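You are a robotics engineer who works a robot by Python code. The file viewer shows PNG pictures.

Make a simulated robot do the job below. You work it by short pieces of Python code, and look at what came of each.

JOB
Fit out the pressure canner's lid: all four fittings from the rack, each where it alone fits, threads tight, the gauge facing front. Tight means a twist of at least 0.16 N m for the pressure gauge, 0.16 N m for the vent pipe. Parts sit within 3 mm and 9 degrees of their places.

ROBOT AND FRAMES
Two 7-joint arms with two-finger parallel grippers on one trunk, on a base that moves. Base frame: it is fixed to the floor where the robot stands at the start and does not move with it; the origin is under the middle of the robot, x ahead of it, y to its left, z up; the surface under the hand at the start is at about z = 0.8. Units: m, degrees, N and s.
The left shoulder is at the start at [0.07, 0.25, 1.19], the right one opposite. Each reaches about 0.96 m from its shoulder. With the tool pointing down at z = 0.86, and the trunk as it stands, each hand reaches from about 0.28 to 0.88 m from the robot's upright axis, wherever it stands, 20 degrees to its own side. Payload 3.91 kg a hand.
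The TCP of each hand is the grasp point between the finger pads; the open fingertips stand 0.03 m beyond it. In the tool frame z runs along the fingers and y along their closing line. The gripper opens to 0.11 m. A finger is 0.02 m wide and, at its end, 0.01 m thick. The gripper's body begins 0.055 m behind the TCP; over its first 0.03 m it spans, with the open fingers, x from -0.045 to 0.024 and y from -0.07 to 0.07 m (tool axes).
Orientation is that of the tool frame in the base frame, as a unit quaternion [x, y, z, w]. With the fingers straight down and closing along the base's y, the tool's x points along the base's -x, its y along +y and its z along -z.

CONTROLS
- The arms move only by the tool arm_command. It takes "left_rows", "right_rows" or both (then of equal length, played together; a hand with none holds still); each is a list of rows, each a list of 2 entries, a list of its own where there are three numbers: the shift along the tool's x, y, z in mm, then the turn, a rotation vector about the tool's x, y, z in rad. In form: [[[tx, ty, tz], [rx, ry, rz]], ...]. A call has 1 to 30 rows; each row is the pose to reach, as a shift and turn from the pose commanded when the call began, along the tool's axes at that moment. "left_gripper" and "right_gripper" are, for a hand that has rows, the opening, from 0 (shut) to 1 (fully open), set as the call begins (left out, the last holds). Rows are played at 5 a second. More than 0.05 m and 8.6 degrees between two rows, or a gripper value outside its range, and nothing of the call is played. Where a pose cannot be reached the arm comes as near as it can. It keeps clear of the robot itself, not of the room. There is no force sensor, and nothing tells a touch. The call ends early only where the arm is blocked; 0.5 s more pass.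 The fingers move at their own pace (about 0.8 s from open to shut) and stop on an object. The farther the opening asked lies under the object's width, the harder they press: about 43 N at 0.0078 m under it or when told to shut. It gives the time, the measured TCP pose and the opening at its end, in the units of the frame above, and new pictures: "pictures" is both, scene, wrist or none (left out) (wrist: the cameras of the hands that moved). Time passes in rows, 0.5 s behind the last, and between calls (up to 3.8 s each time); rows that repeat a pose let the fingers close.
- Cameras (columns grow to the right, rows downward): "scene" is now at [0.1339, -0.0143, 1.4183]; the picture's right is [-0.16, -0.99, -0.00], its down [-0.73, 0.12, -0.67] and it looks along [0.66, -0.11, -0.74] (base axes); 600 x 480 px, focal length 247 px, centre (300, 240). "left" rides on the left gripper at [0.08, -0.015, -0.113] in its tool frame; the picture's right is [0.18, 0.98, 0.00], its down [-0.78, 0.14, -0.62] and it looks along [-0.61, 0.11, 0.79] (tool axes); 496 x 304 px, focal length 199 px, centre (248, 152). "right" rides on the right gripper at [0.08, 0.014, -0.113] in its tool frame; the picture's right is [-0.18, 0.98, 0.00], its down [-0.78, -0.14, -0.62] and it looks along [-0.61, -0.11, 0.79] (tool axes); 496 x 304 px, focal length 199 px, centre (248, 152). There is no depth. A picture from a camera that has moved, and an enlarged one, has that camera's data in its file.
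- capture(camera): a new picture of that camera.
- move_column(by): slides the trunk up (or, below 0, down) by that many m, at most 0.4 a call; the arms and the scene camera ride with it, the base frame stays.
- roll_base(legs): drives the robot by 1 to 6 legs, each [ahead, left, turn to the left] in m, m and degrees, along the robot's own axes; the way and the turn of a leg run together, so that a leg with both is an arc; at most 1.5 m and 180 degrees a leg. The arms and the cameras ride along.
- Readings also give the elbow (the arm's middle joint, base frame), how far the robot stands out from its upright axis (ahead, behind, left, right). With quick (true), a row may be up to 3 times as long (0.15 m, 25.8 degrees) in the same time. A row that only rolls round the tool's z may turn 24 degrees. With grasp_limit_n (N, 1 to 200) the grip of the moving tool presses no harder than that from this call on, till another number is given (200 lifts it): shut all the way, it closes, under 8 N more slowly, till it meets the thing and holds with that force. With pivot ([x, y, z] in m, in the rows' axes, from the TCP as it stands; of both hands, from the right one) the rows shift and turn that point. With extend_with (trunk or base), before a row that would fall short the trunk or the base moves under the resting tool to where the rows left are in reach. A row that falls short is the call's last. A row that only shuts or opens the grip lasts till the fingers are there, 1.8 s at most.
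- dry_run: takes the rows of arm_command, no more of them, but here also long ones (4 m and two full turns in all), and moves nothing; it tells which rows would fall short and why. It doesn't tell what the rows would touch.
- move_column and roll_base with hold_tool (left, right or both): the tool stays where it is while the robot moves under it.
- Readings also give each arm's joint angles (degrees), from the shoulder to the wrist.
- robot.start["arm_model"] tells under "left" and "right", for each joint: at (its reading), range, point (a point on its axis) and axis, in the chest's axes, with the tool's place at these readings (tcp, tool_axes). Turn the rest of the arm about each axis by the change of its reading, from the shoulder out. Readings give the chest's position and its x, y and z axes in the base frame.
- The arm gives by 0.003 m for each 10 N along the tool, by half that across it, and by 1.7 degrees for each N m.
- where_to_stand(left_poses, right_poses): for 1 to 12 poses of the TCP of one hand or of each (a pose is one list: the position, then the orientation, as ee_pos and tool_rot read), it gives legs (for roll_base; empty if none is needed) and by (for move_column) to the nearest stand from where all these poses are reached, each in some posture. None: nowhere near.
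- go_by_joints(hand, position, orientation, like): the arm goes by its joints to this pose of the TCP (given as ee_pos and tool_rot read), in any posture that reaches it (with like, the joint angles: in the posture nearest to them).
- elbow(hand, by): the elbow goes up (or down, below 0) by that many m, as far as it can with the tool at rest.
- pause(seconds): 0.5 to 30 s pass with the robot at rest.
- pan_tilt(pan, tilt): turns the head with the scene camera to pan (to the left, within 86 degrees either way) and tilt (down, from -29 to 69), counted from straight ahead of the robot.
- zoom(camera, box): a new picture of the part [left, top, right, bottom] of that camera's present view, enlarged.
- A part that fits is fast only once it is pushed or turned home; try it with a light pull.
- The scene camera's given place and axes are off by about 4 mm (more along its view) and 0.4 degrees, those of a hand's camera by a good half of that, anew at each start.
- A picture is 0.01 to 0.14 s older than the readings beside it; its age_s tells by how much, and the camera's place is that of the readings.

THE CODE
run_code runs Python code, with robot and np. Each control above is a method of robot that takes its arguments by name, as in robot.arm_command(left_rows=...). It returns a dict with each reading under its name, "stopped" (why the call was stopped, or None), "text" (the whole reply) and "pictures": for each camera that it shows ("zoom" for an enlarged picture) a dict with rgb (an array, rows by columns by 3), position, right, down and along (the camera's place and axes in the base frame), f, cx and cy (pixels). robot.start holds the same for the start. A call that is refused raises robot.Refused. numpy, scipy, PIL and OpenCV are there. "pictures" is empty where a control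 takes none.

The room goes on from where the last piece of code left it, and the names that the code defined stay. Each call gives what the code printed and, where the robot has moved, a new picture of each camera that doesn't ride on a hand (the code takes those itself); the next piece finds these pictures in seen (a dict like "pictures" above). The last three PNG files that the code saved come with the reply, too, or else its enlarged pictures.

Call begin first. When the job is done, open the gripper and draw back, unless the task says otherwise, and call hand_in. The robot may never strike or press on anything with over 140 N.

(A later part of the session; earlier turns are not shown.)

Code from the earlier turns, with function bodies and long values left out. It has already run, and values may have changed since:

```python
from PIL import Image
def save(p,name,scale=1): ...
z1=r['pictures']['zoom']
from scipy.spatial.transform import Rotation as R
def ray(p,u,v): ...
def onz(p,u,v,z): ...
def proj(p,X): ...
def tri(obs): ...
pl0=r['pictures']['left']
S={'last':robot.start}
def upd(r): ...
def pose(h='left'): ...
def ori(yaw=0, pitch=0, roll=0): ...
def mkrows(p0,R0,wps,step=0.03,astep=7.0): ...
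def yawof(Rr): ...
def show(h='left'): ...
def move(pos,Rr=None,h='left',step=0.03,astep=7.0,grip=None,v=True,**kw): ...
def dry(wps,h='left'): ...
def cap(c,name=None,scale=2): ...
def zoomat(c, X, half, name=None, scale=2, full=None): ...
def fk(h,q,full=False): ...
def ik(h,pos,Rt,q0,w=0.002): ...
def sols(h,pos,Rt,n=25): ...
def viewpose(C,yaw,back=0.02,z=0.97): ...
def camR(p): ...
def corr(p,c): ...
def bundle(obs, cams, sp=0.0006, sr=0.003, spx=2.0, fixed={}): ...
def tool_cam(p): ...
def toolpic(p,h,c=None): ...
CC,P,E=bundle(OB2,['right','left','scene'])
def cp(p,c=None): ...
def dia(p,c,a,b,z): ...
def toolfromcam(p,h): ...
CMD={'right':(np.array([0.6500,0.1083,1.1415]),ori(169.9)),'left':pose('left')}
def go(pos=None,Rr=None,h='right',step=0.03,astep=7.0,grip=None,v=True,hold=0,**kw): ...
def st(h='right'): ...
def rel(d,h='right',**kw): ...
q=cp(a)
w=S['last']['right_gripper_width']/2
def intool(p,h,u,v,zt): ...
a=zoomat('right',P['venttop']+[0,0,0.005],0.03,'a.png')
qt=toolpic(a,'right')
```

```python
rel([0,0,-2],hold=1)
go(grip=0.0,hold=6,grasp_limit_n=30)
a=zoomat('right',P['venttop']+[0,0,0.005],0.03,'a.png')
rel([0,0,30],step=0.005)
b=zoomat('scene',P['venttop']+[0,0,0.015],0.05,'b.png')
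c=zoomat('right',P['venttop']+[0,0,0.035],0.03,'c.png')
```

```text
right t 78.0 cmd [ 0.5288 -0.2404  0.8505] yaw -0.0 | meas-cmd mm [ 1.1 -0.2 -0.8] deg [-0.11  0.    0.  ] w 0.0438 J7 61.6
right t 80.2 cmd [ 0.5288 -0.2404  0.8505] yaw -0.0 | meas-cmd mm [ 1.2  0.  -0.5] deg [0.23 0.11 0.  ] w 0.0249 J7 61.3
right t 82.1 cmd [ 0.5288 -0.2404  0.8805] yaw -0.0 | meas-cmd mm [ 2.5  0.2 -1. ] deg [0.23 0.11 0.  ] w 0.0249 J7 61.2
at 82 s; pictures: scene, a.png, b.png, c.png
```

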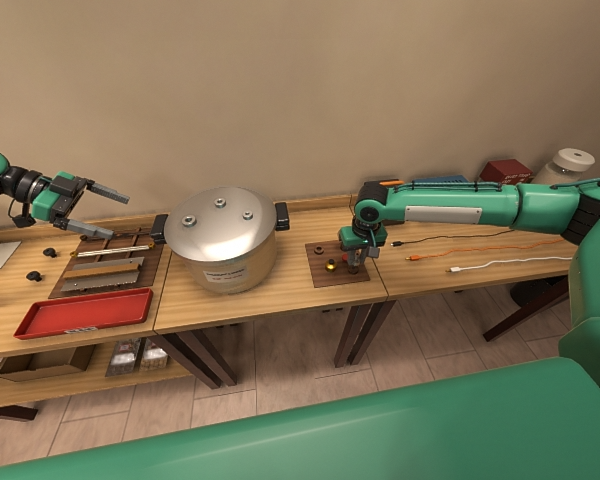

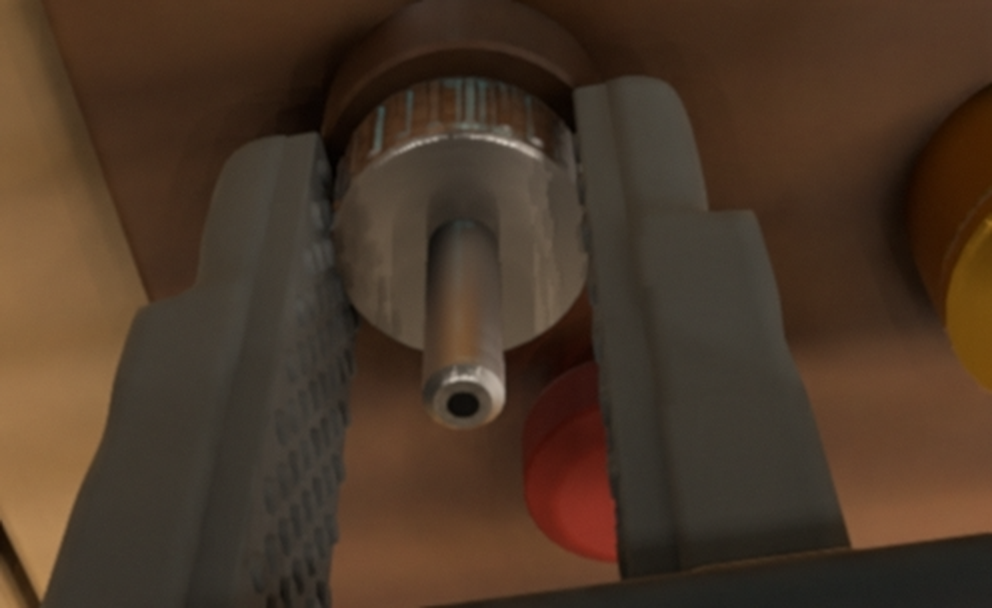

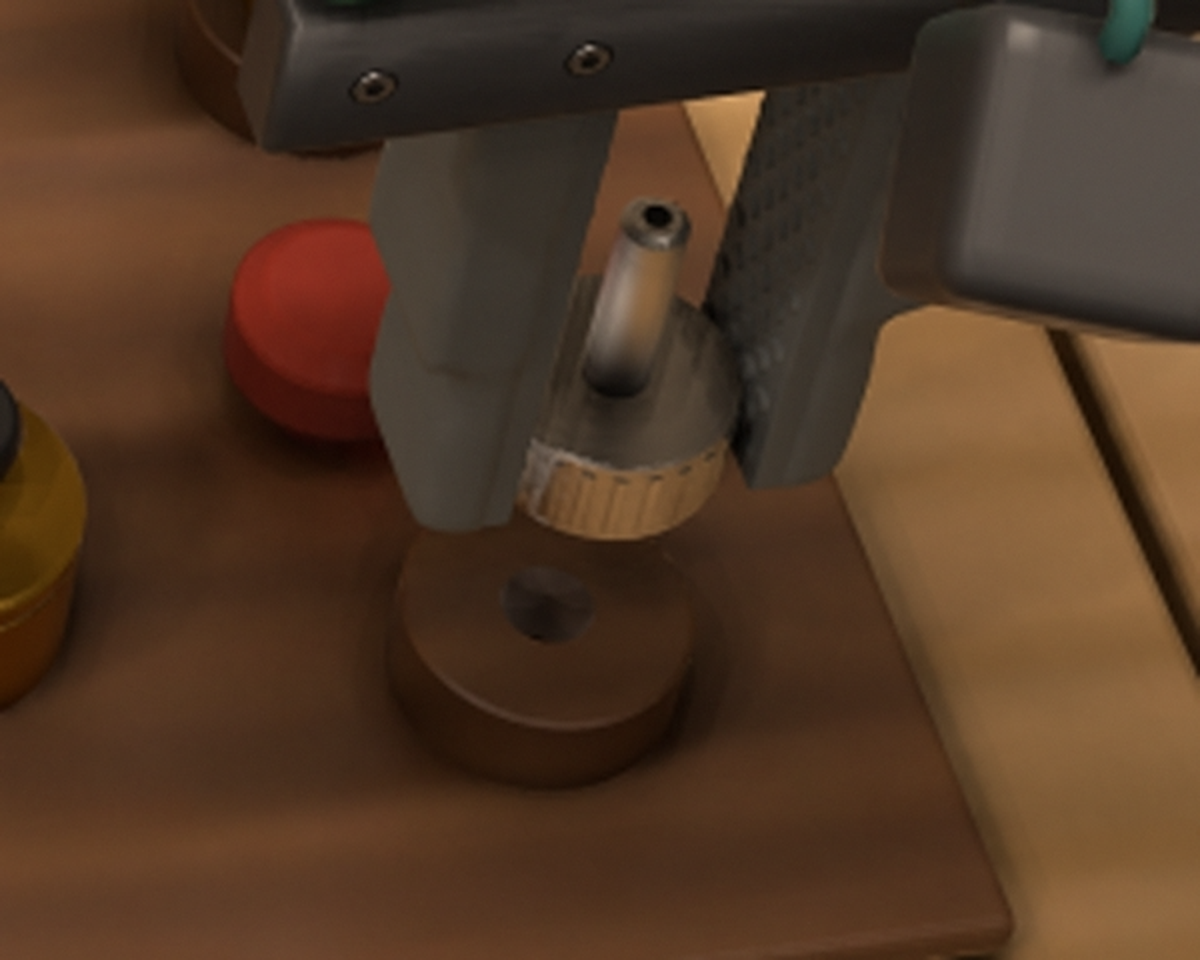

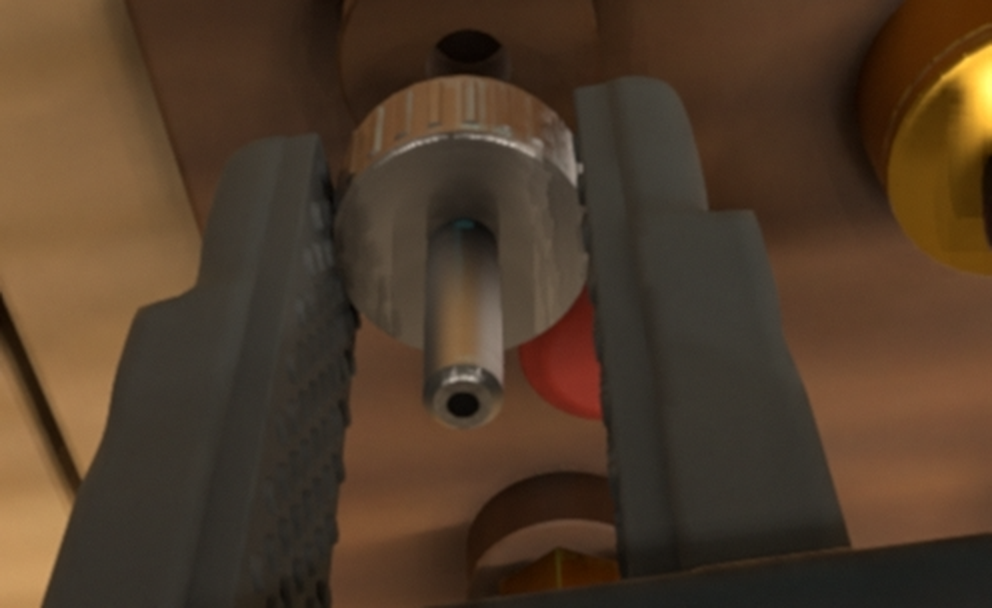

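```python
import cv2
from PIL import ImageDraw
def rect(p,X,half,W=900,H=700,up=(0,0,1)):
    q=cp(p); o=q['position']; al=np.array(X)-o; d=np.linalg.norm(al); al/=d
    rt=np.cross(al,up); rt/=np.linalg.norm(rt); dn=np.cross(al,rt)
    f=H/2*d/half
    K2=np.array([[f,0,W/2],[0,f,H/2],[0,0,1]]);K1=np.array([[q['f'],0,q['cx']-0.5],[0,q['f'],q['cy']-0.5],[0,0,1]])
    Hm=K1@np.array([q['right'],q['down'],q['along']])@np.array([rt,dn,al]).T@np.linalg.inv(K2)
    im=cv2.warpPerspective(np.ascontiguousarray(p['rgb']),Hm,(W,H),flags=cv2.INTER_CUBIC|cv2.WARP_INVERSE_MAP)
    return dict(rgb=im,position=o,right=rt,down=dn,along=al,f=f,cx=W/2,cy=H/2,mmpx=half*1000/(H/2))
def look(c,X,half,name=None,marks=(),up=(0,0,1),W=900,H=700):
    p=zoomat(c,X,half*1.15); q=rect(p,X,half,W,H,up); q['src']=p
    if name:
        im=Image.fromarray(q['rgb']); d=ImageDraw.Draw(im)
        for M in marks:
            u,v=proj(q,M); d.line([u-6,v,u+6,v],fill=(0,255,0)); d.line([u,v-6,u,v+6],fill=(0,255,0))
        im.save(name)
    return q
go([0.5288,-0.24,1.10],ori(0))
go([0.62,0.29,1.055],ori(-90,50),'left')
sm=P['small']
go([sm[0],sm[1],1.10],ori(90))
go([sm[0],sm[1],1.07],ori(180),hold=2)
a=look('left',sm+[0,0,0.025],0.04,'a.png',[sm,sm+[0,0,0.03]]);print(a['mmpx'])
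b=look('scene',sm+[0,0,0.025],0.04,'b.png',[sm,sm+[0,0,0.03]]);print(b['mmpx'])
```

```text
right t 84.7 cmd [ 0.5288 -0.24    1.1   ] yaw -0.0 | meas-cmd mm [-0.1  1.   0.1] deg [0.23 0.11 0.  ] w 0.0249 J7 60.7
left t 85.7 cmd [0.62  0.29  1.055] yaw -90.0 | meas-cmd mm [-0.8 -1.8 -0.2] deg [-0.2   0.03  0.07] w 0.1101 J7 -66.6
right t 88.9 cmd [0.6123 0.0439 1.1   ] yaw 90.0 | meas-cmd mm [-0.5  1.  -1.5] deg [ 0.08 -0.08  0.  ] w 0.0249 J7 -19.8
right t 92.5 cmd [0.6123 0.0439 1.07  ] yaw -180.0 | meas-cmd mm [-1.1  0.9 -0.5] deg [ 0.11 -0.11 -0.  ] w 0.0249 J7 -109.2
0.11428571428571428
0.11428571428571428
at 93 s; pictures: scene, a.png, b.png
```

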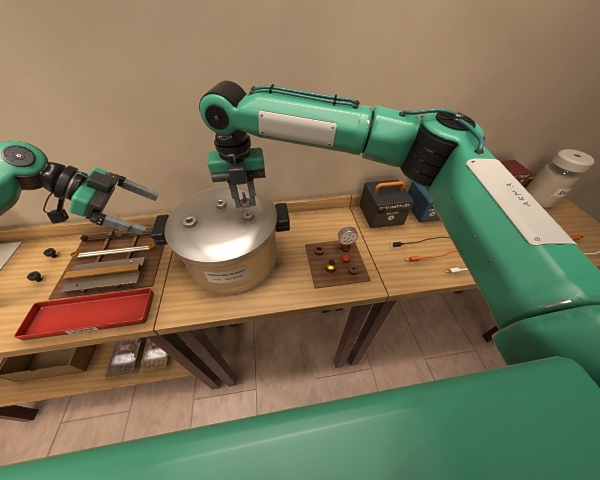

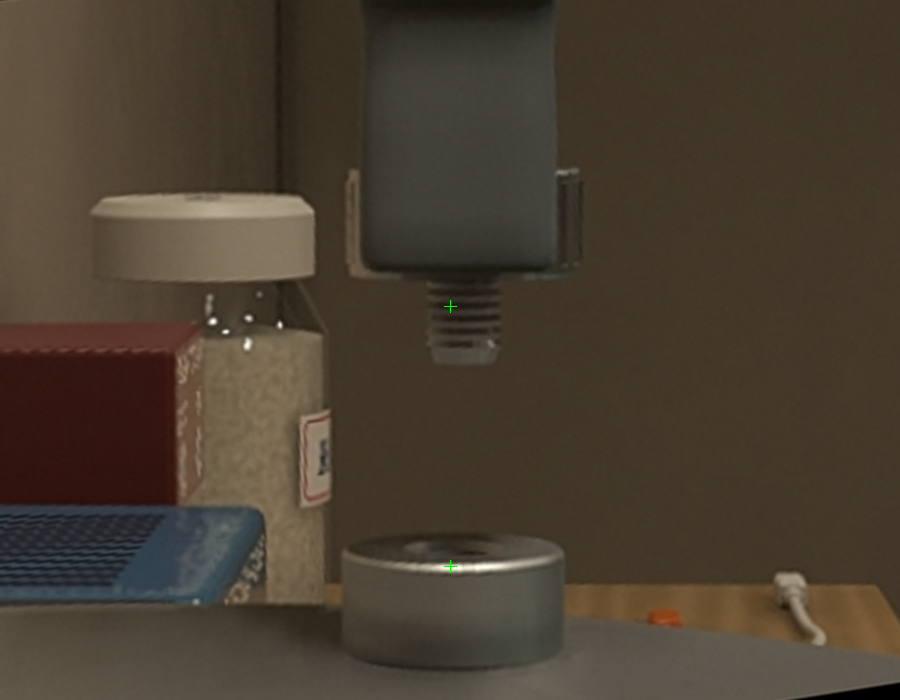

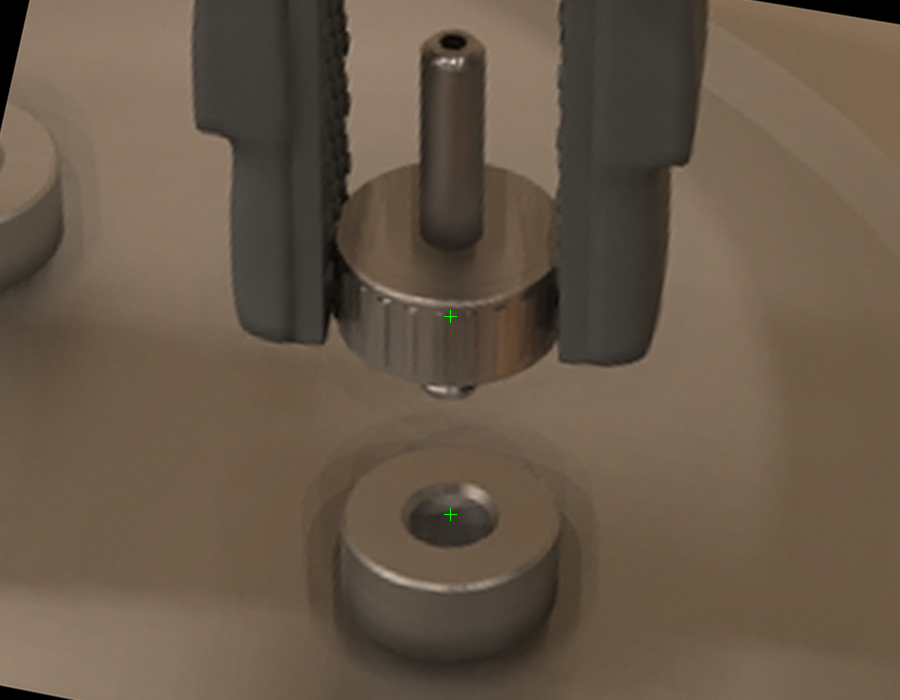

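```python
rel([1.2,0,-19.5],step=0.005,hold=2)
a=look('left',sm+[0,0,0.01],0.03,'a.png');print(a['mmpx'])
b=look('scene',sm+[0,0,0.015],0.035,'b.png');print(b['mmpx'])
```

```text
right t 93.8 cmd [0.6135 0.0439 1.0505] yaw -180.0 | meas-cmd mm [-0.5  1.9 -0.1] deg [ 0.11 -0.11 -0.  ] w 0.0249 J7 -109.5
0.08571428571428572
0.1
at 94 s; pictures: scene, a.png, b.png
```

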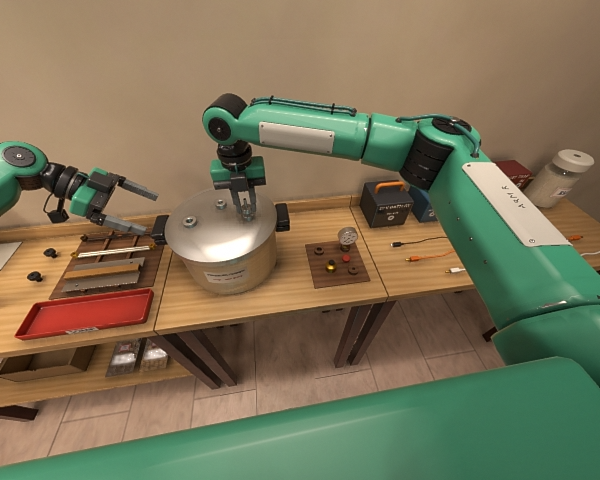

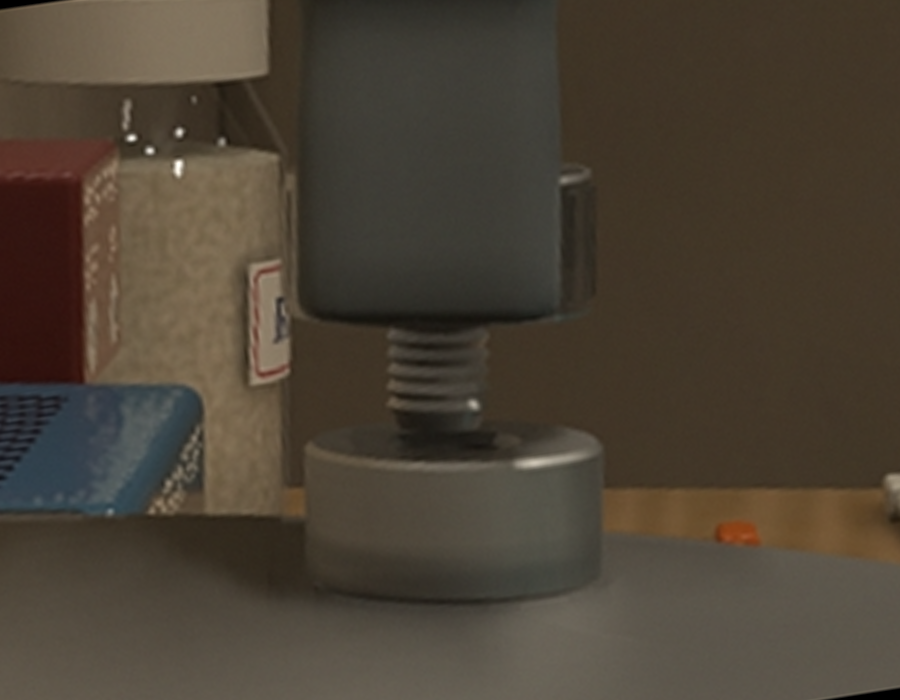

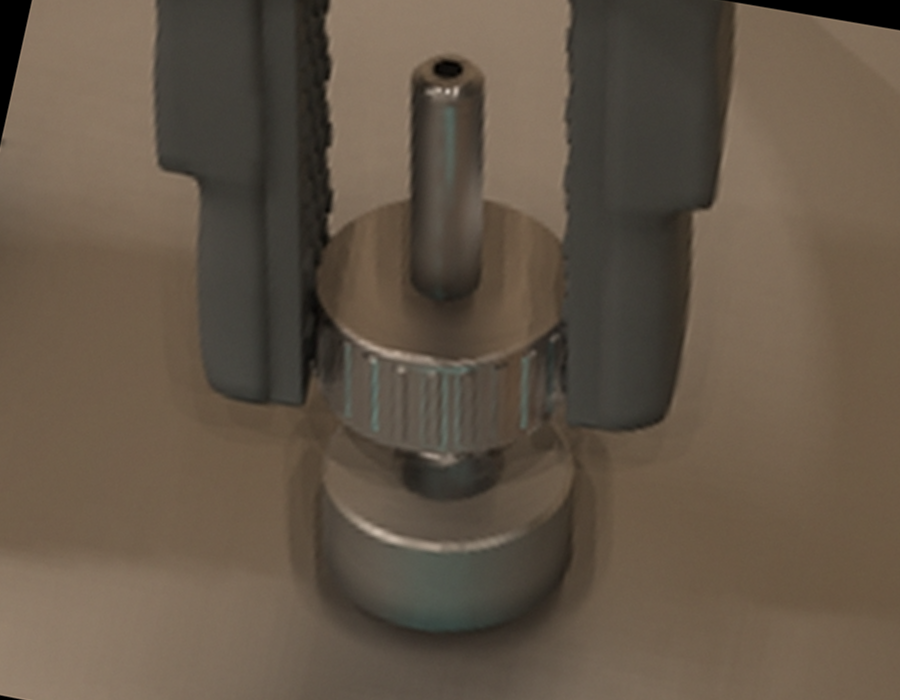

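```python
rel([-1.3,-0.5,-0.5],hold=3)
a=look('left',sm+[0,0,0.01],0.03,'a.png')
b=look('scene',sm+[0,0,0.015],0.035,'b.png')
```

```text
right t 94.7 cmd [0.6122 0.0434 1.05  ] yaw -180.0 | meas-cmd mm [ 0.2  0.7 -0.6] deg [ 0.11 -0.   -0.  ] w 0.0249 J7 -109.2
at 95 s; pictures: scene, a.png, b.png
```

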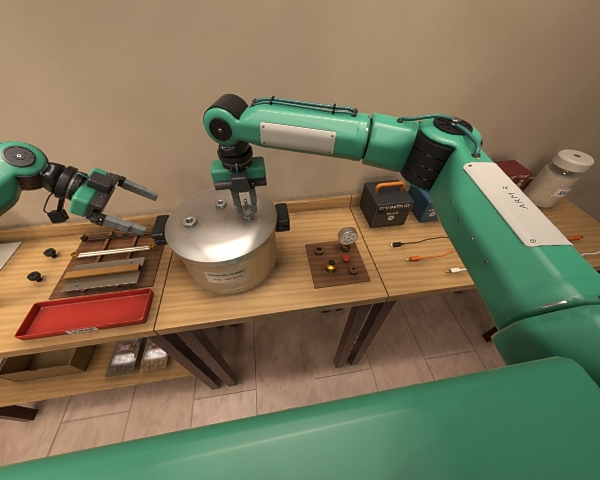

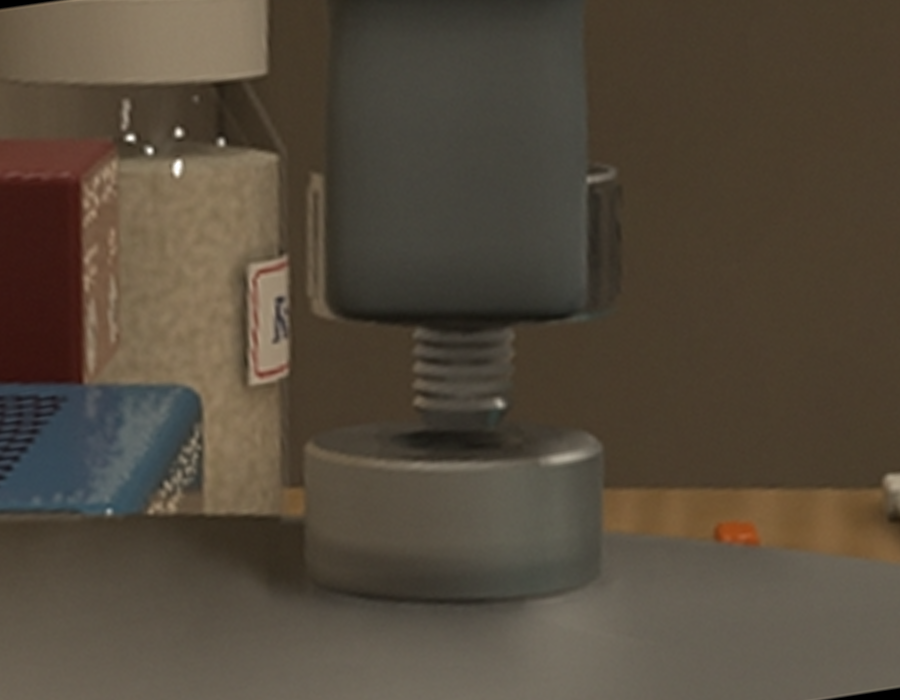

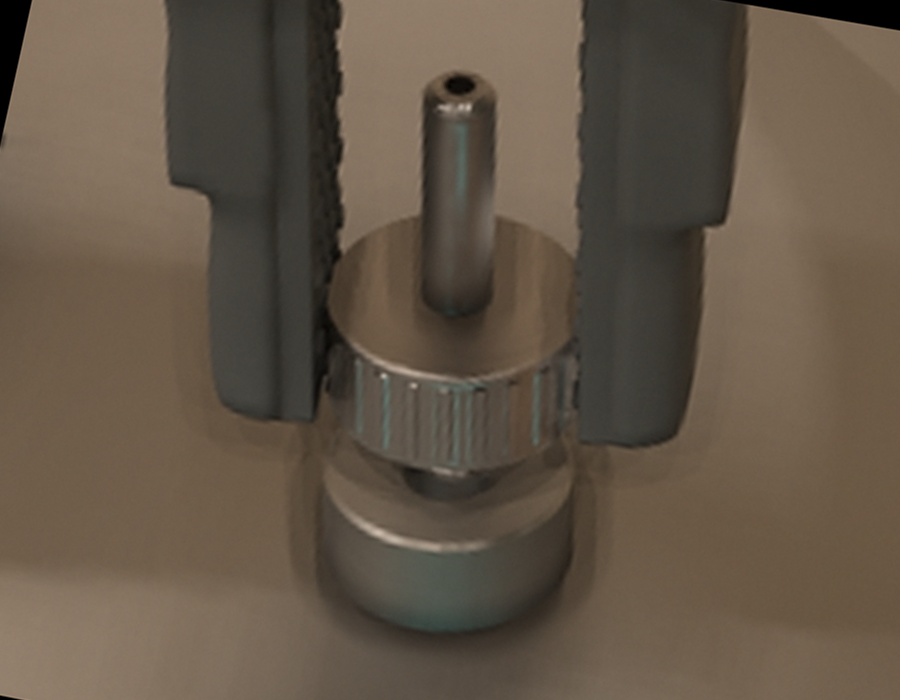

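```python
rel([0.2,0.2,-5],step=0.001,hold=2)
a=look('left',sm+[0,0,0.01],0.03,'a.png')
b=look('scene',sm+[0,0,0.015],0.035,'b.png')
```

```text
right t 96.4 cmd [0.6124 0.0436 1.045 ] yaw -180.0 | meas-cmd mm [-0.2  0.3  0.9] deg [ 0.23 -0.11 -0.  ] w 0.0249 J7 -109.2
at 96 s; pictures: scene, a.png, b.png
```

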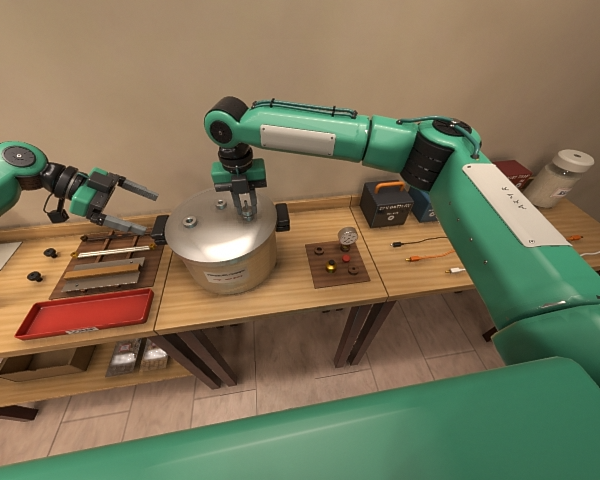

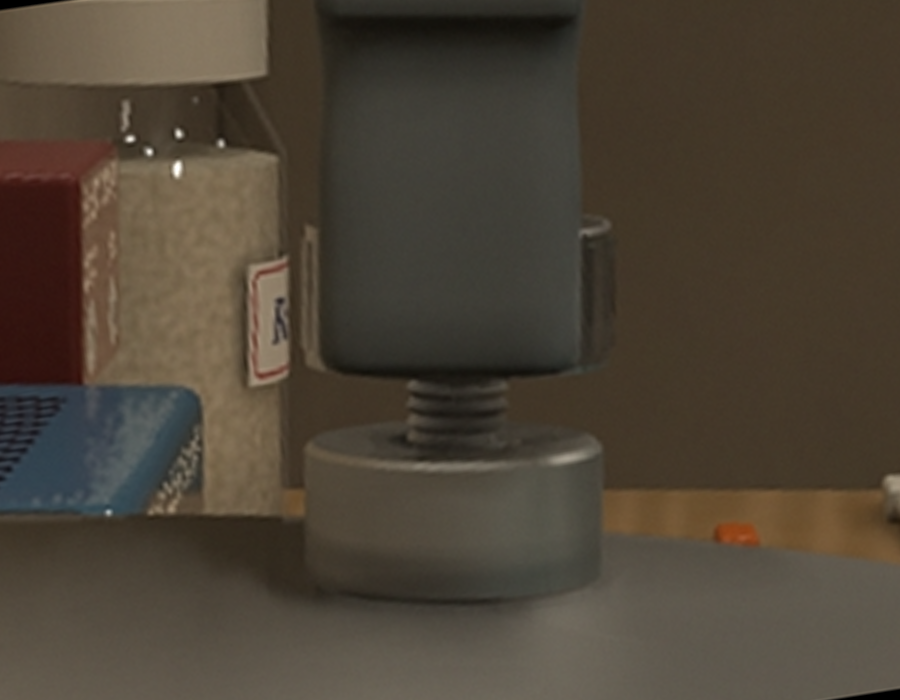

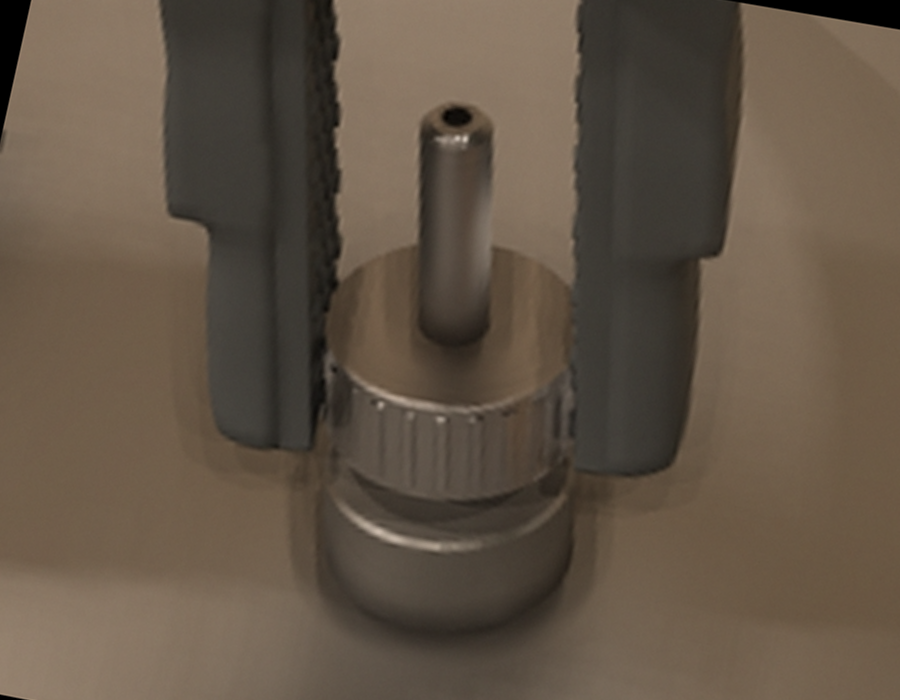

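```python
rel([0.1,0.1,-3],step=0.001,hold=2)
a=look('left',sm+[0,0,0.01],0.03,'a.png')
rel([0,0,-2],step=0.001,hold=2)
b=look('left',sm+[0,0,0.01],0.03,'b.png')
```

```text
right t 97.7 cmd [0.6125 0.0437 1.042 ] yaw -180.0 | meas-cmd mm [1.4 1.2 1.4] deg [ 0.23 -0.11 -0.  ] w 0.0249 J7 -109.3
right t 98.8 cmd [0.6125 0.0437 1.04  ] yaw -180.0 | meas-cmd mm [1.4 1.2 3.4] deg [ 0.23 -0.23 -0.  ] w 0.0249 J7 -109.2
at 99 s; pictures: scene, a.png, b.png
```

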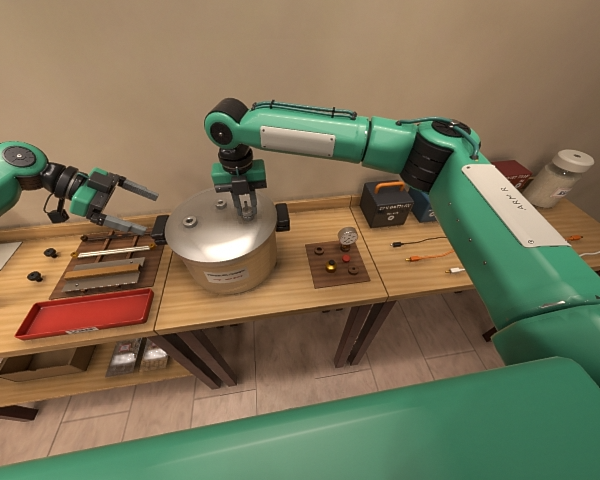

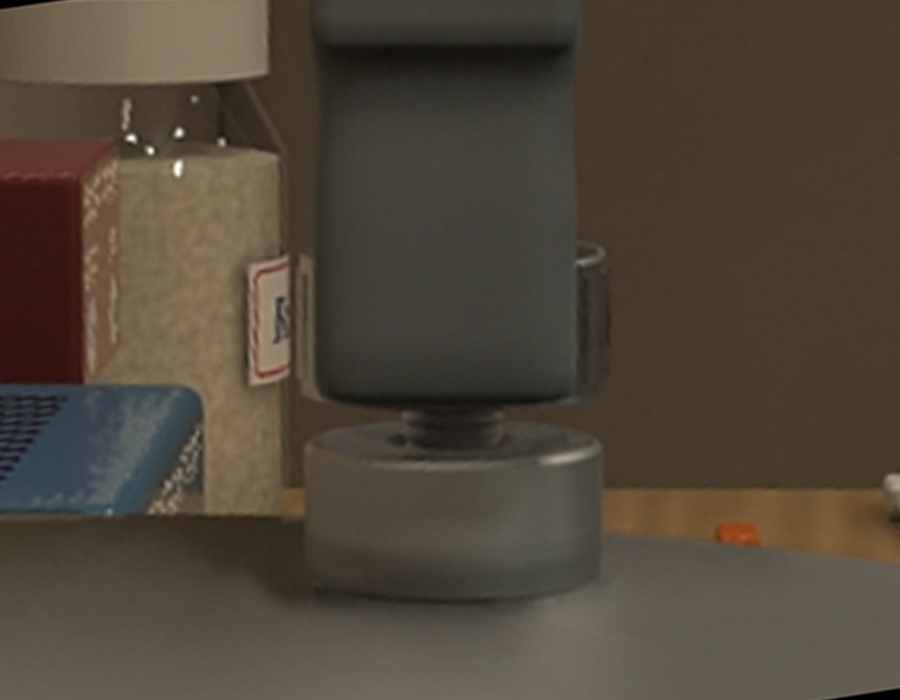

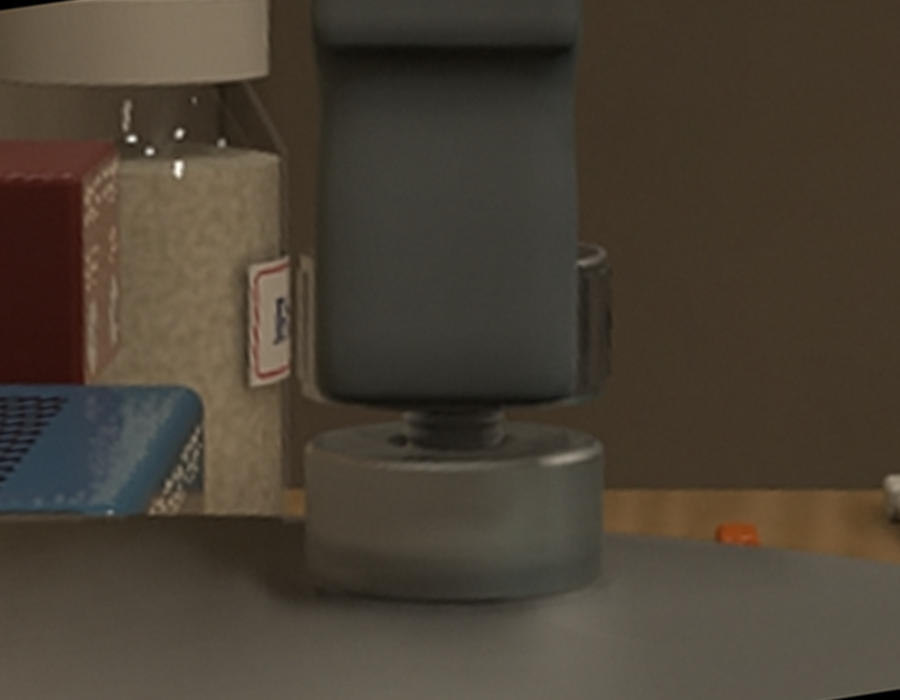

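```python
def turn(deg,dz=0.0,off=(0,0,0),h='right',astep=6.0,hold=1,v=True,**kw):
    # clockwise (seen from above) by deg about the vertical through the tool-frame point off; dz mm up
    left=deg;dzl=dz
    while True:
        p0,R0=CMD[h]; ax=p0+R0.apply(off)
        n=max(1,int(np.ceil(abs(left)/astep))); m=min(n,30-hold); rows=[]
        for i in range(1,m+1):
            Rr=R.from_euler('z',-left*i/n,degrees=True)*R0
            p=ax-Rr.apply(off)+[0,0,dzl/1000*i/n]
            rows.append([list(map(float,R0.inv().apply(p-p0)*1000)),list(map(float,(R0.inv()*Rr).as_rotvec()))])
        r=upd(robot.arm_command(**{h+'_rows':rows+[rows[-1]]*hold},**kw)); CMD[h]=(p,Rr)
        if r['stopped'] or 'short' in r['text']: print('!!',r['text'][:600]); break
        if m==n: break
        left*=1-m/n; dzl*=1-m/n
    if v: st(h)
    return r
def strip(ims,name,crop=None,cols=None):
    ims=[i['rgb'] if isinstance(i,dict) else i for i in ims]
    if crop: ims=[i[crop[1]:crop[3],crop[0]:crop[2]] for i in ims]
    cols=cols or len(ims)
    while len(ims)%cols: ims.append(np.zeros_like(ims[0]))
    Image.fromarray(np.vstack([np.hstack(ims[i:i+cols]) for i in range(0,len(ims),cols)])).save(name)
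OFF=(-0.0006,0,0)
L=[];Sx=[]
for k in range(2):
    turn(45,-0.2,OFF)
    L.append(look('left',sm+[0,0,0.01],0.03)); Sx.append(look('scene',sm+[0,0,0.015],0.035))
strip(L,'a.png',(200,0,700,700));strip(Sx,'b.png',(150,0,750,700))
```

```text
right t 100.8 cmd [0.6123 0.0433 1.0398] yaw 135.0 | meas-cmd mm [1.4 1.4 3.4] deg [ 0.02 -0.26  0.18] w 0.0249 J7 -64.2
right t 102.7 cmd [0.6119 0.0431 1.0396] yaw 90.0 | meas-cmd mm [1.5 1.6 3.4] deg [-0.08 -0.24  0.32] w 0.0249 J7 -19.3
at 103 s; pictures: scene, a.png, b.png
```

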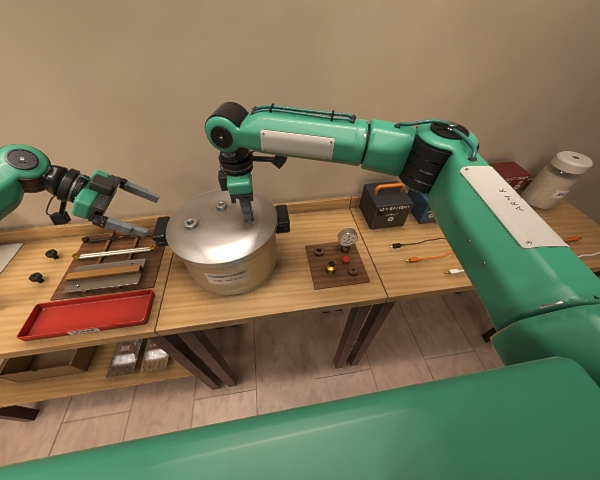

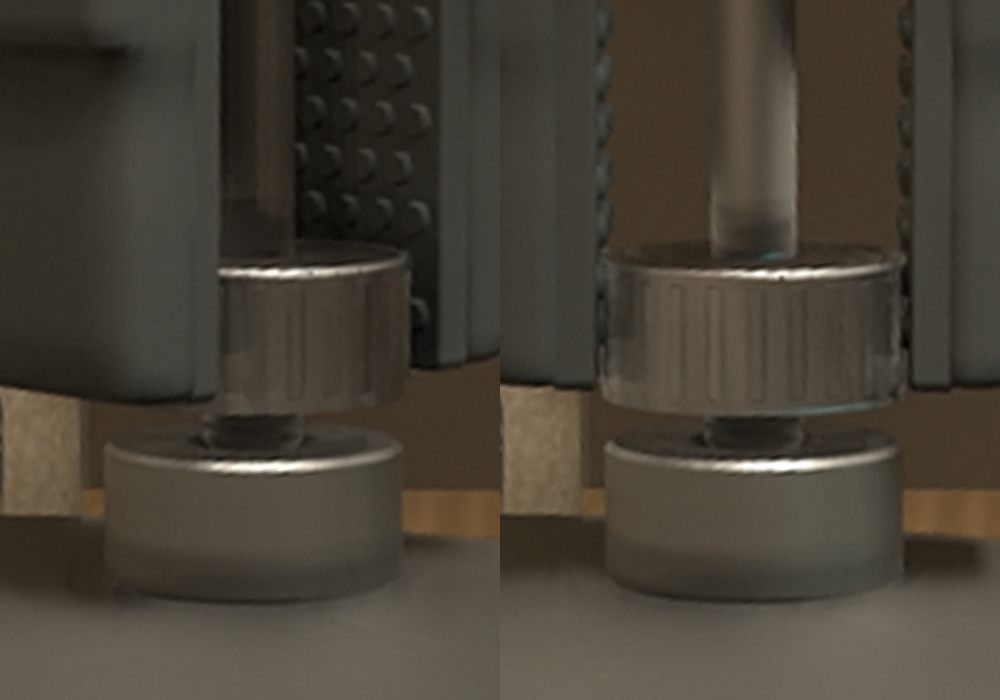

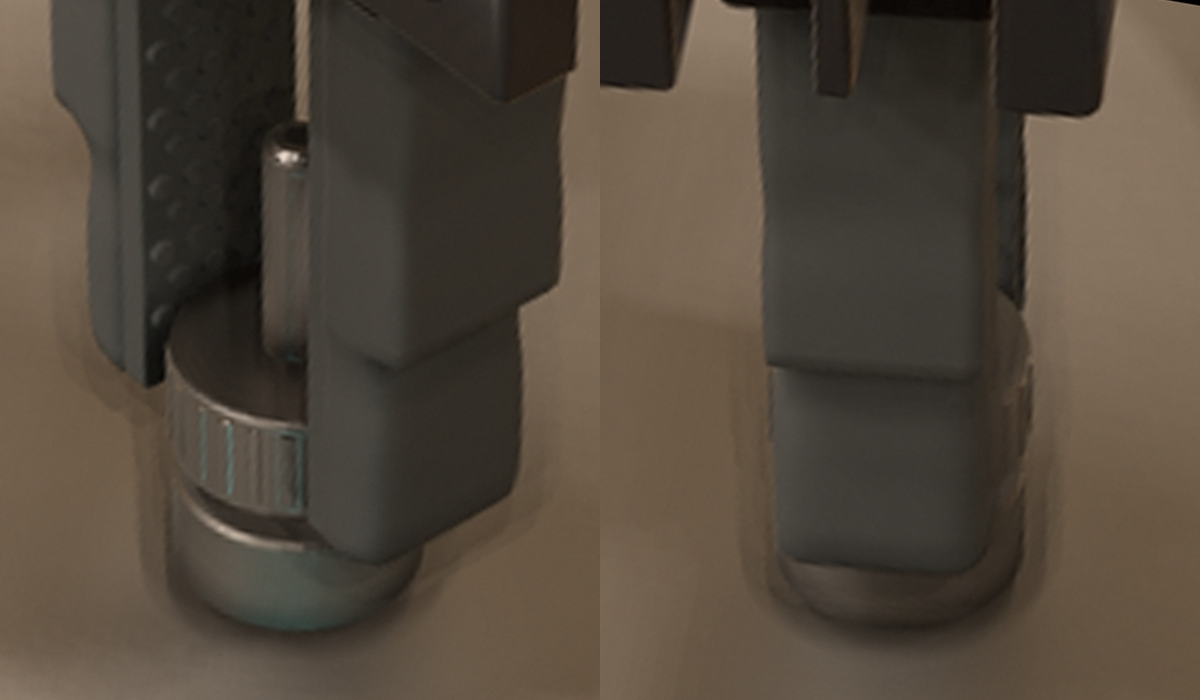

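```python
L=[L[-1]]
for k in range(2):
    turn(90,-0.4,OFF)
    L.append(look('left',sm+[0,0,0.01],0.03))
strip(L,'a.png',(200,0,700,700))
print(S['last']['chest position'])
```

```text
right t 106.1 cmd [0.6113 0.0437 1.0392] yaw -0.0 | meas-cmd mm [-0.1  0.9  1.7] deg [ 0.11 -0.23  0.  ] w 0.0249 J7 71.1
right t 109.4 cmd [0.6119 0.0443 1.0388] yaw -90.0 | meas-cmd mm [-0.3  0.4  2.2] deg [ 0.16 -0.49  0.32] w 0.0249 J7 160.7
[0.0053, 0.0023, 1.2091]
at 109 s; pictures: scene, a.png
```

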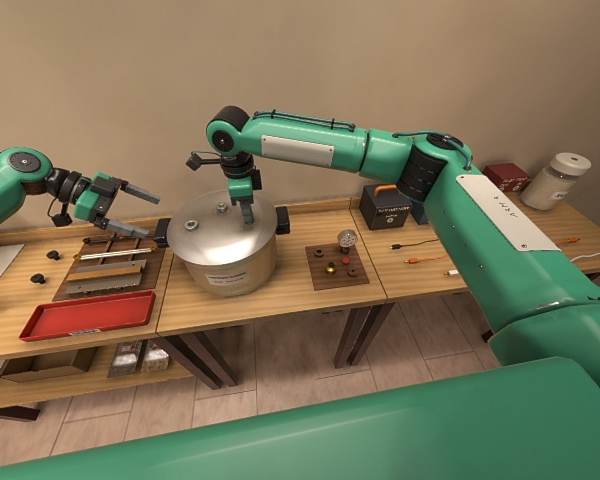

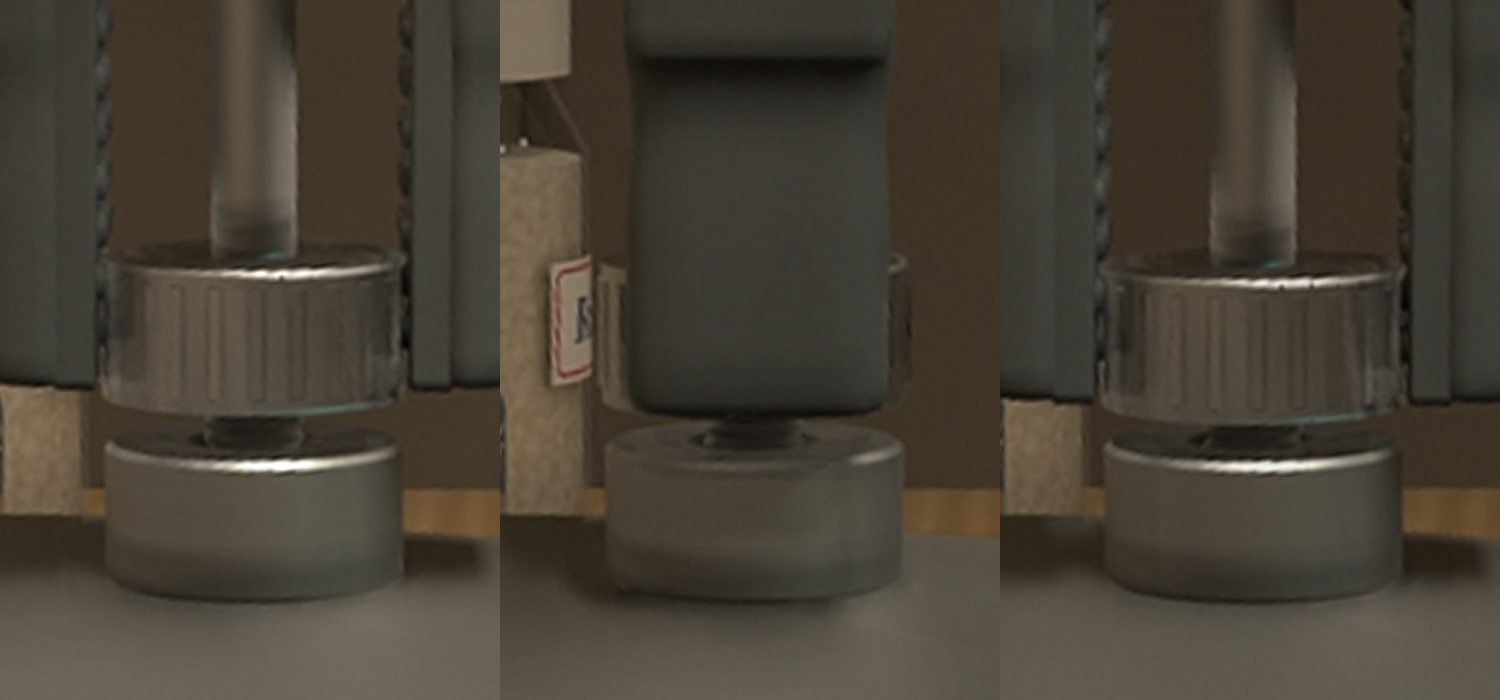

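```python
rel([0,0,2.5],hold=1)
go(grip=0.38,hold=3)
rel([0,0,1.0])
go([0.6121,0.0437,CMD['right'][0][2]],v=False)
turn(-270,0,(0,0,0),astep=18,hold=2)
a=look('left',sm+[0,0,0.01],0.03,'a.png')
b=look('scene',sm+[0,0,0.015],0.035,'b.png')
```

```text
right t 109.8 cmd [0.6119 0.0443 1.0413] yaw -90.0 | meas-cmd mm [-0.3  0.4 -0.3] deg [ 0.24 -0.24  0.4 ] w 0.0249 J7 160.7
right t 111.0 cmd [0.6119 0.0443 1.0413] yaw -90.0 | meas-cmd mm [ 0.7 -0.5 -0.1] deg [ 0.16 -0.16  0.4 ] w 0.0416 J7 160.7
right t 111.5 cmd [0.6119 0.0443 1.0423] yaw -90.0 | meas-cmd mm [0.6 0.3 0.2] deg [ 0.16 -0.16  0.4 ] w 0.0416 J7 160.7
right t 115.4 cmd [0.6121 0.0437 1.0423] yaw -180.0 | meas-cmd mm [ 0.2  0.5 -0.1] deg [-0.23  0.11  0.23] w 0.0416 J7 -109.4
at 115 s; pictures: scene, a.png, b.png
```

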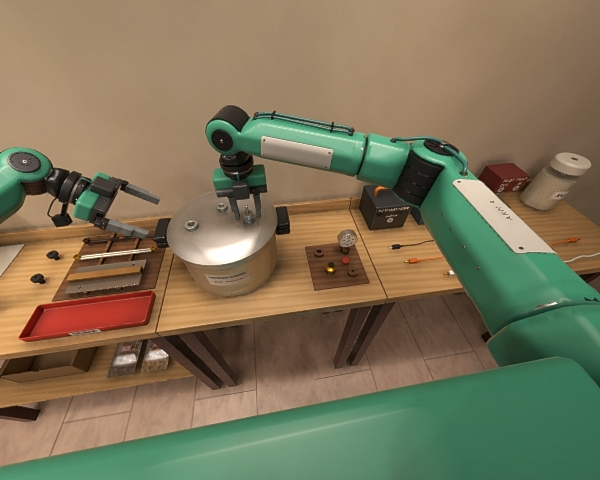

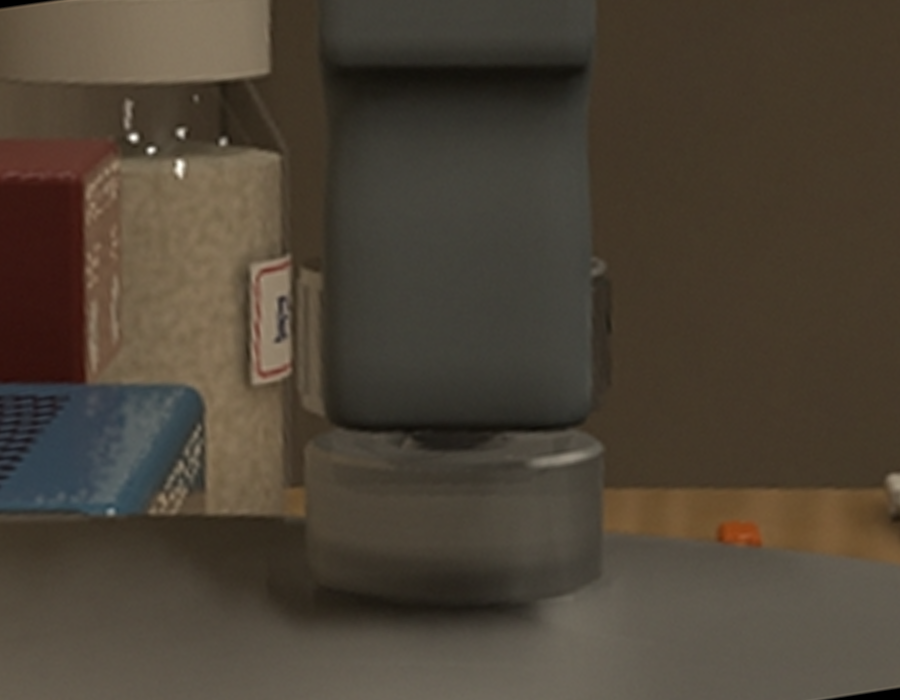

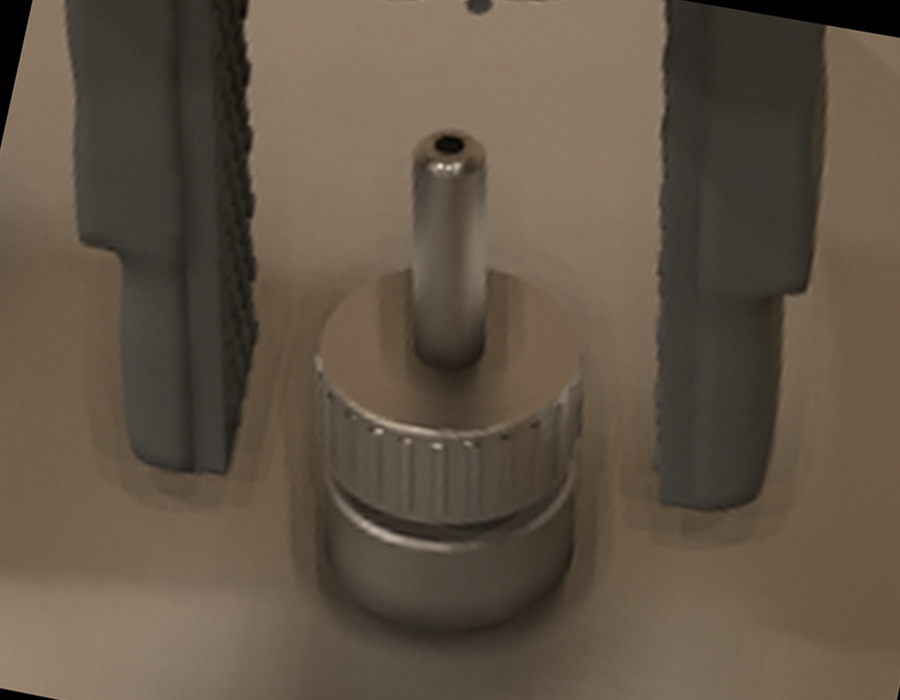

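```python
def inhand(zt=0.022,half=0.022,h='right'):
    p=robot.capture(camera=h)['pictures'][h]; qt=toolpic(p,h); u,v=proj(qt,(0,0,zt)); d=(np.array([0,0,zt])-qt['position'])@qt['along']
    hv=half*p['f']/d; hu=hv*496/304
    z=robot.zoom(camera=h,box=[int(round(u-hu)),int(round(v-hv)),int(round(u+hu)),int(round(v+hv))])['pictures']['zoom']; z['cam']=h
    return z
rel([0.3,0,0.7],hold=1)
go(grip=0.0,hold=5,grasp_limit_n=25)
rel([0,0,-1.0],v=False)
L=[];Hh=[inhand()]
for k in range(5):
    turn(54,-0.27)
    L.append(look('left',sm+[0,0,0.01],0.03)); Hh.append(inhand())
strip(L,'a.png',(280,200,630,620));strip(Hh,'b.png',cols=3)
```

```text
right t 115.8 cmd [0.6124 0.0437 1.043 ] yaw -180.0 | meas-cmd mm [-0.1  0.5 -0.7] deg [-0.23 -0.    0.23] w 0.0416 J7 -109.3
right t 118.0 cmd [0.6124 0.0437 1.043 ] yaw -180.0 | meas-cmd mm [ 0.5  0.8 -0.6] deg [ 0.11 -0.23  0.34] w 0.0248 J7 -109.4
right t 120.5 cmd [0.6124 0.0437 1.0417] yaw 126.0 | meas-cmd mm [0.5 0.8 0.5] deg [-0.05 -0.1   0.41] w 0.0248 J7 -55.7
right t 122.6 cmd [0.6124 0.0437 1.0415] yaw 72.0 | meas-cmd mm [0.4 0.8 0.5] deg [ 0.    0.   -0.14] w 0.0248 J7 -1.6
right t 124.7 cmd [0.6124 0.0437 1.0412] yaw 18.0 | meas-cmd mm [-0.5 -0.5  0. ] deg [-0.13  0.1  -0.05] w 0.0248 J7 52.2
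right t 126.8 cmd [0.6124 0.0437 1.0409] yaw -36.0 | meas-cmd mm [-0.5 -0.5  0.1] deg [ 0.04  0.11 -0.11] w 0.0248 J7 106.1
right t 128.9 cmd [0.6124 0.0437 1.0407] yaw -90.0 | meas-cmd mm [-0.4 -0.5  0.1] deg [ 0.16  0.   -0.  ] w 0.0248 J7 159.8
at 129 s; pictures: scene, a.png, b.png
```

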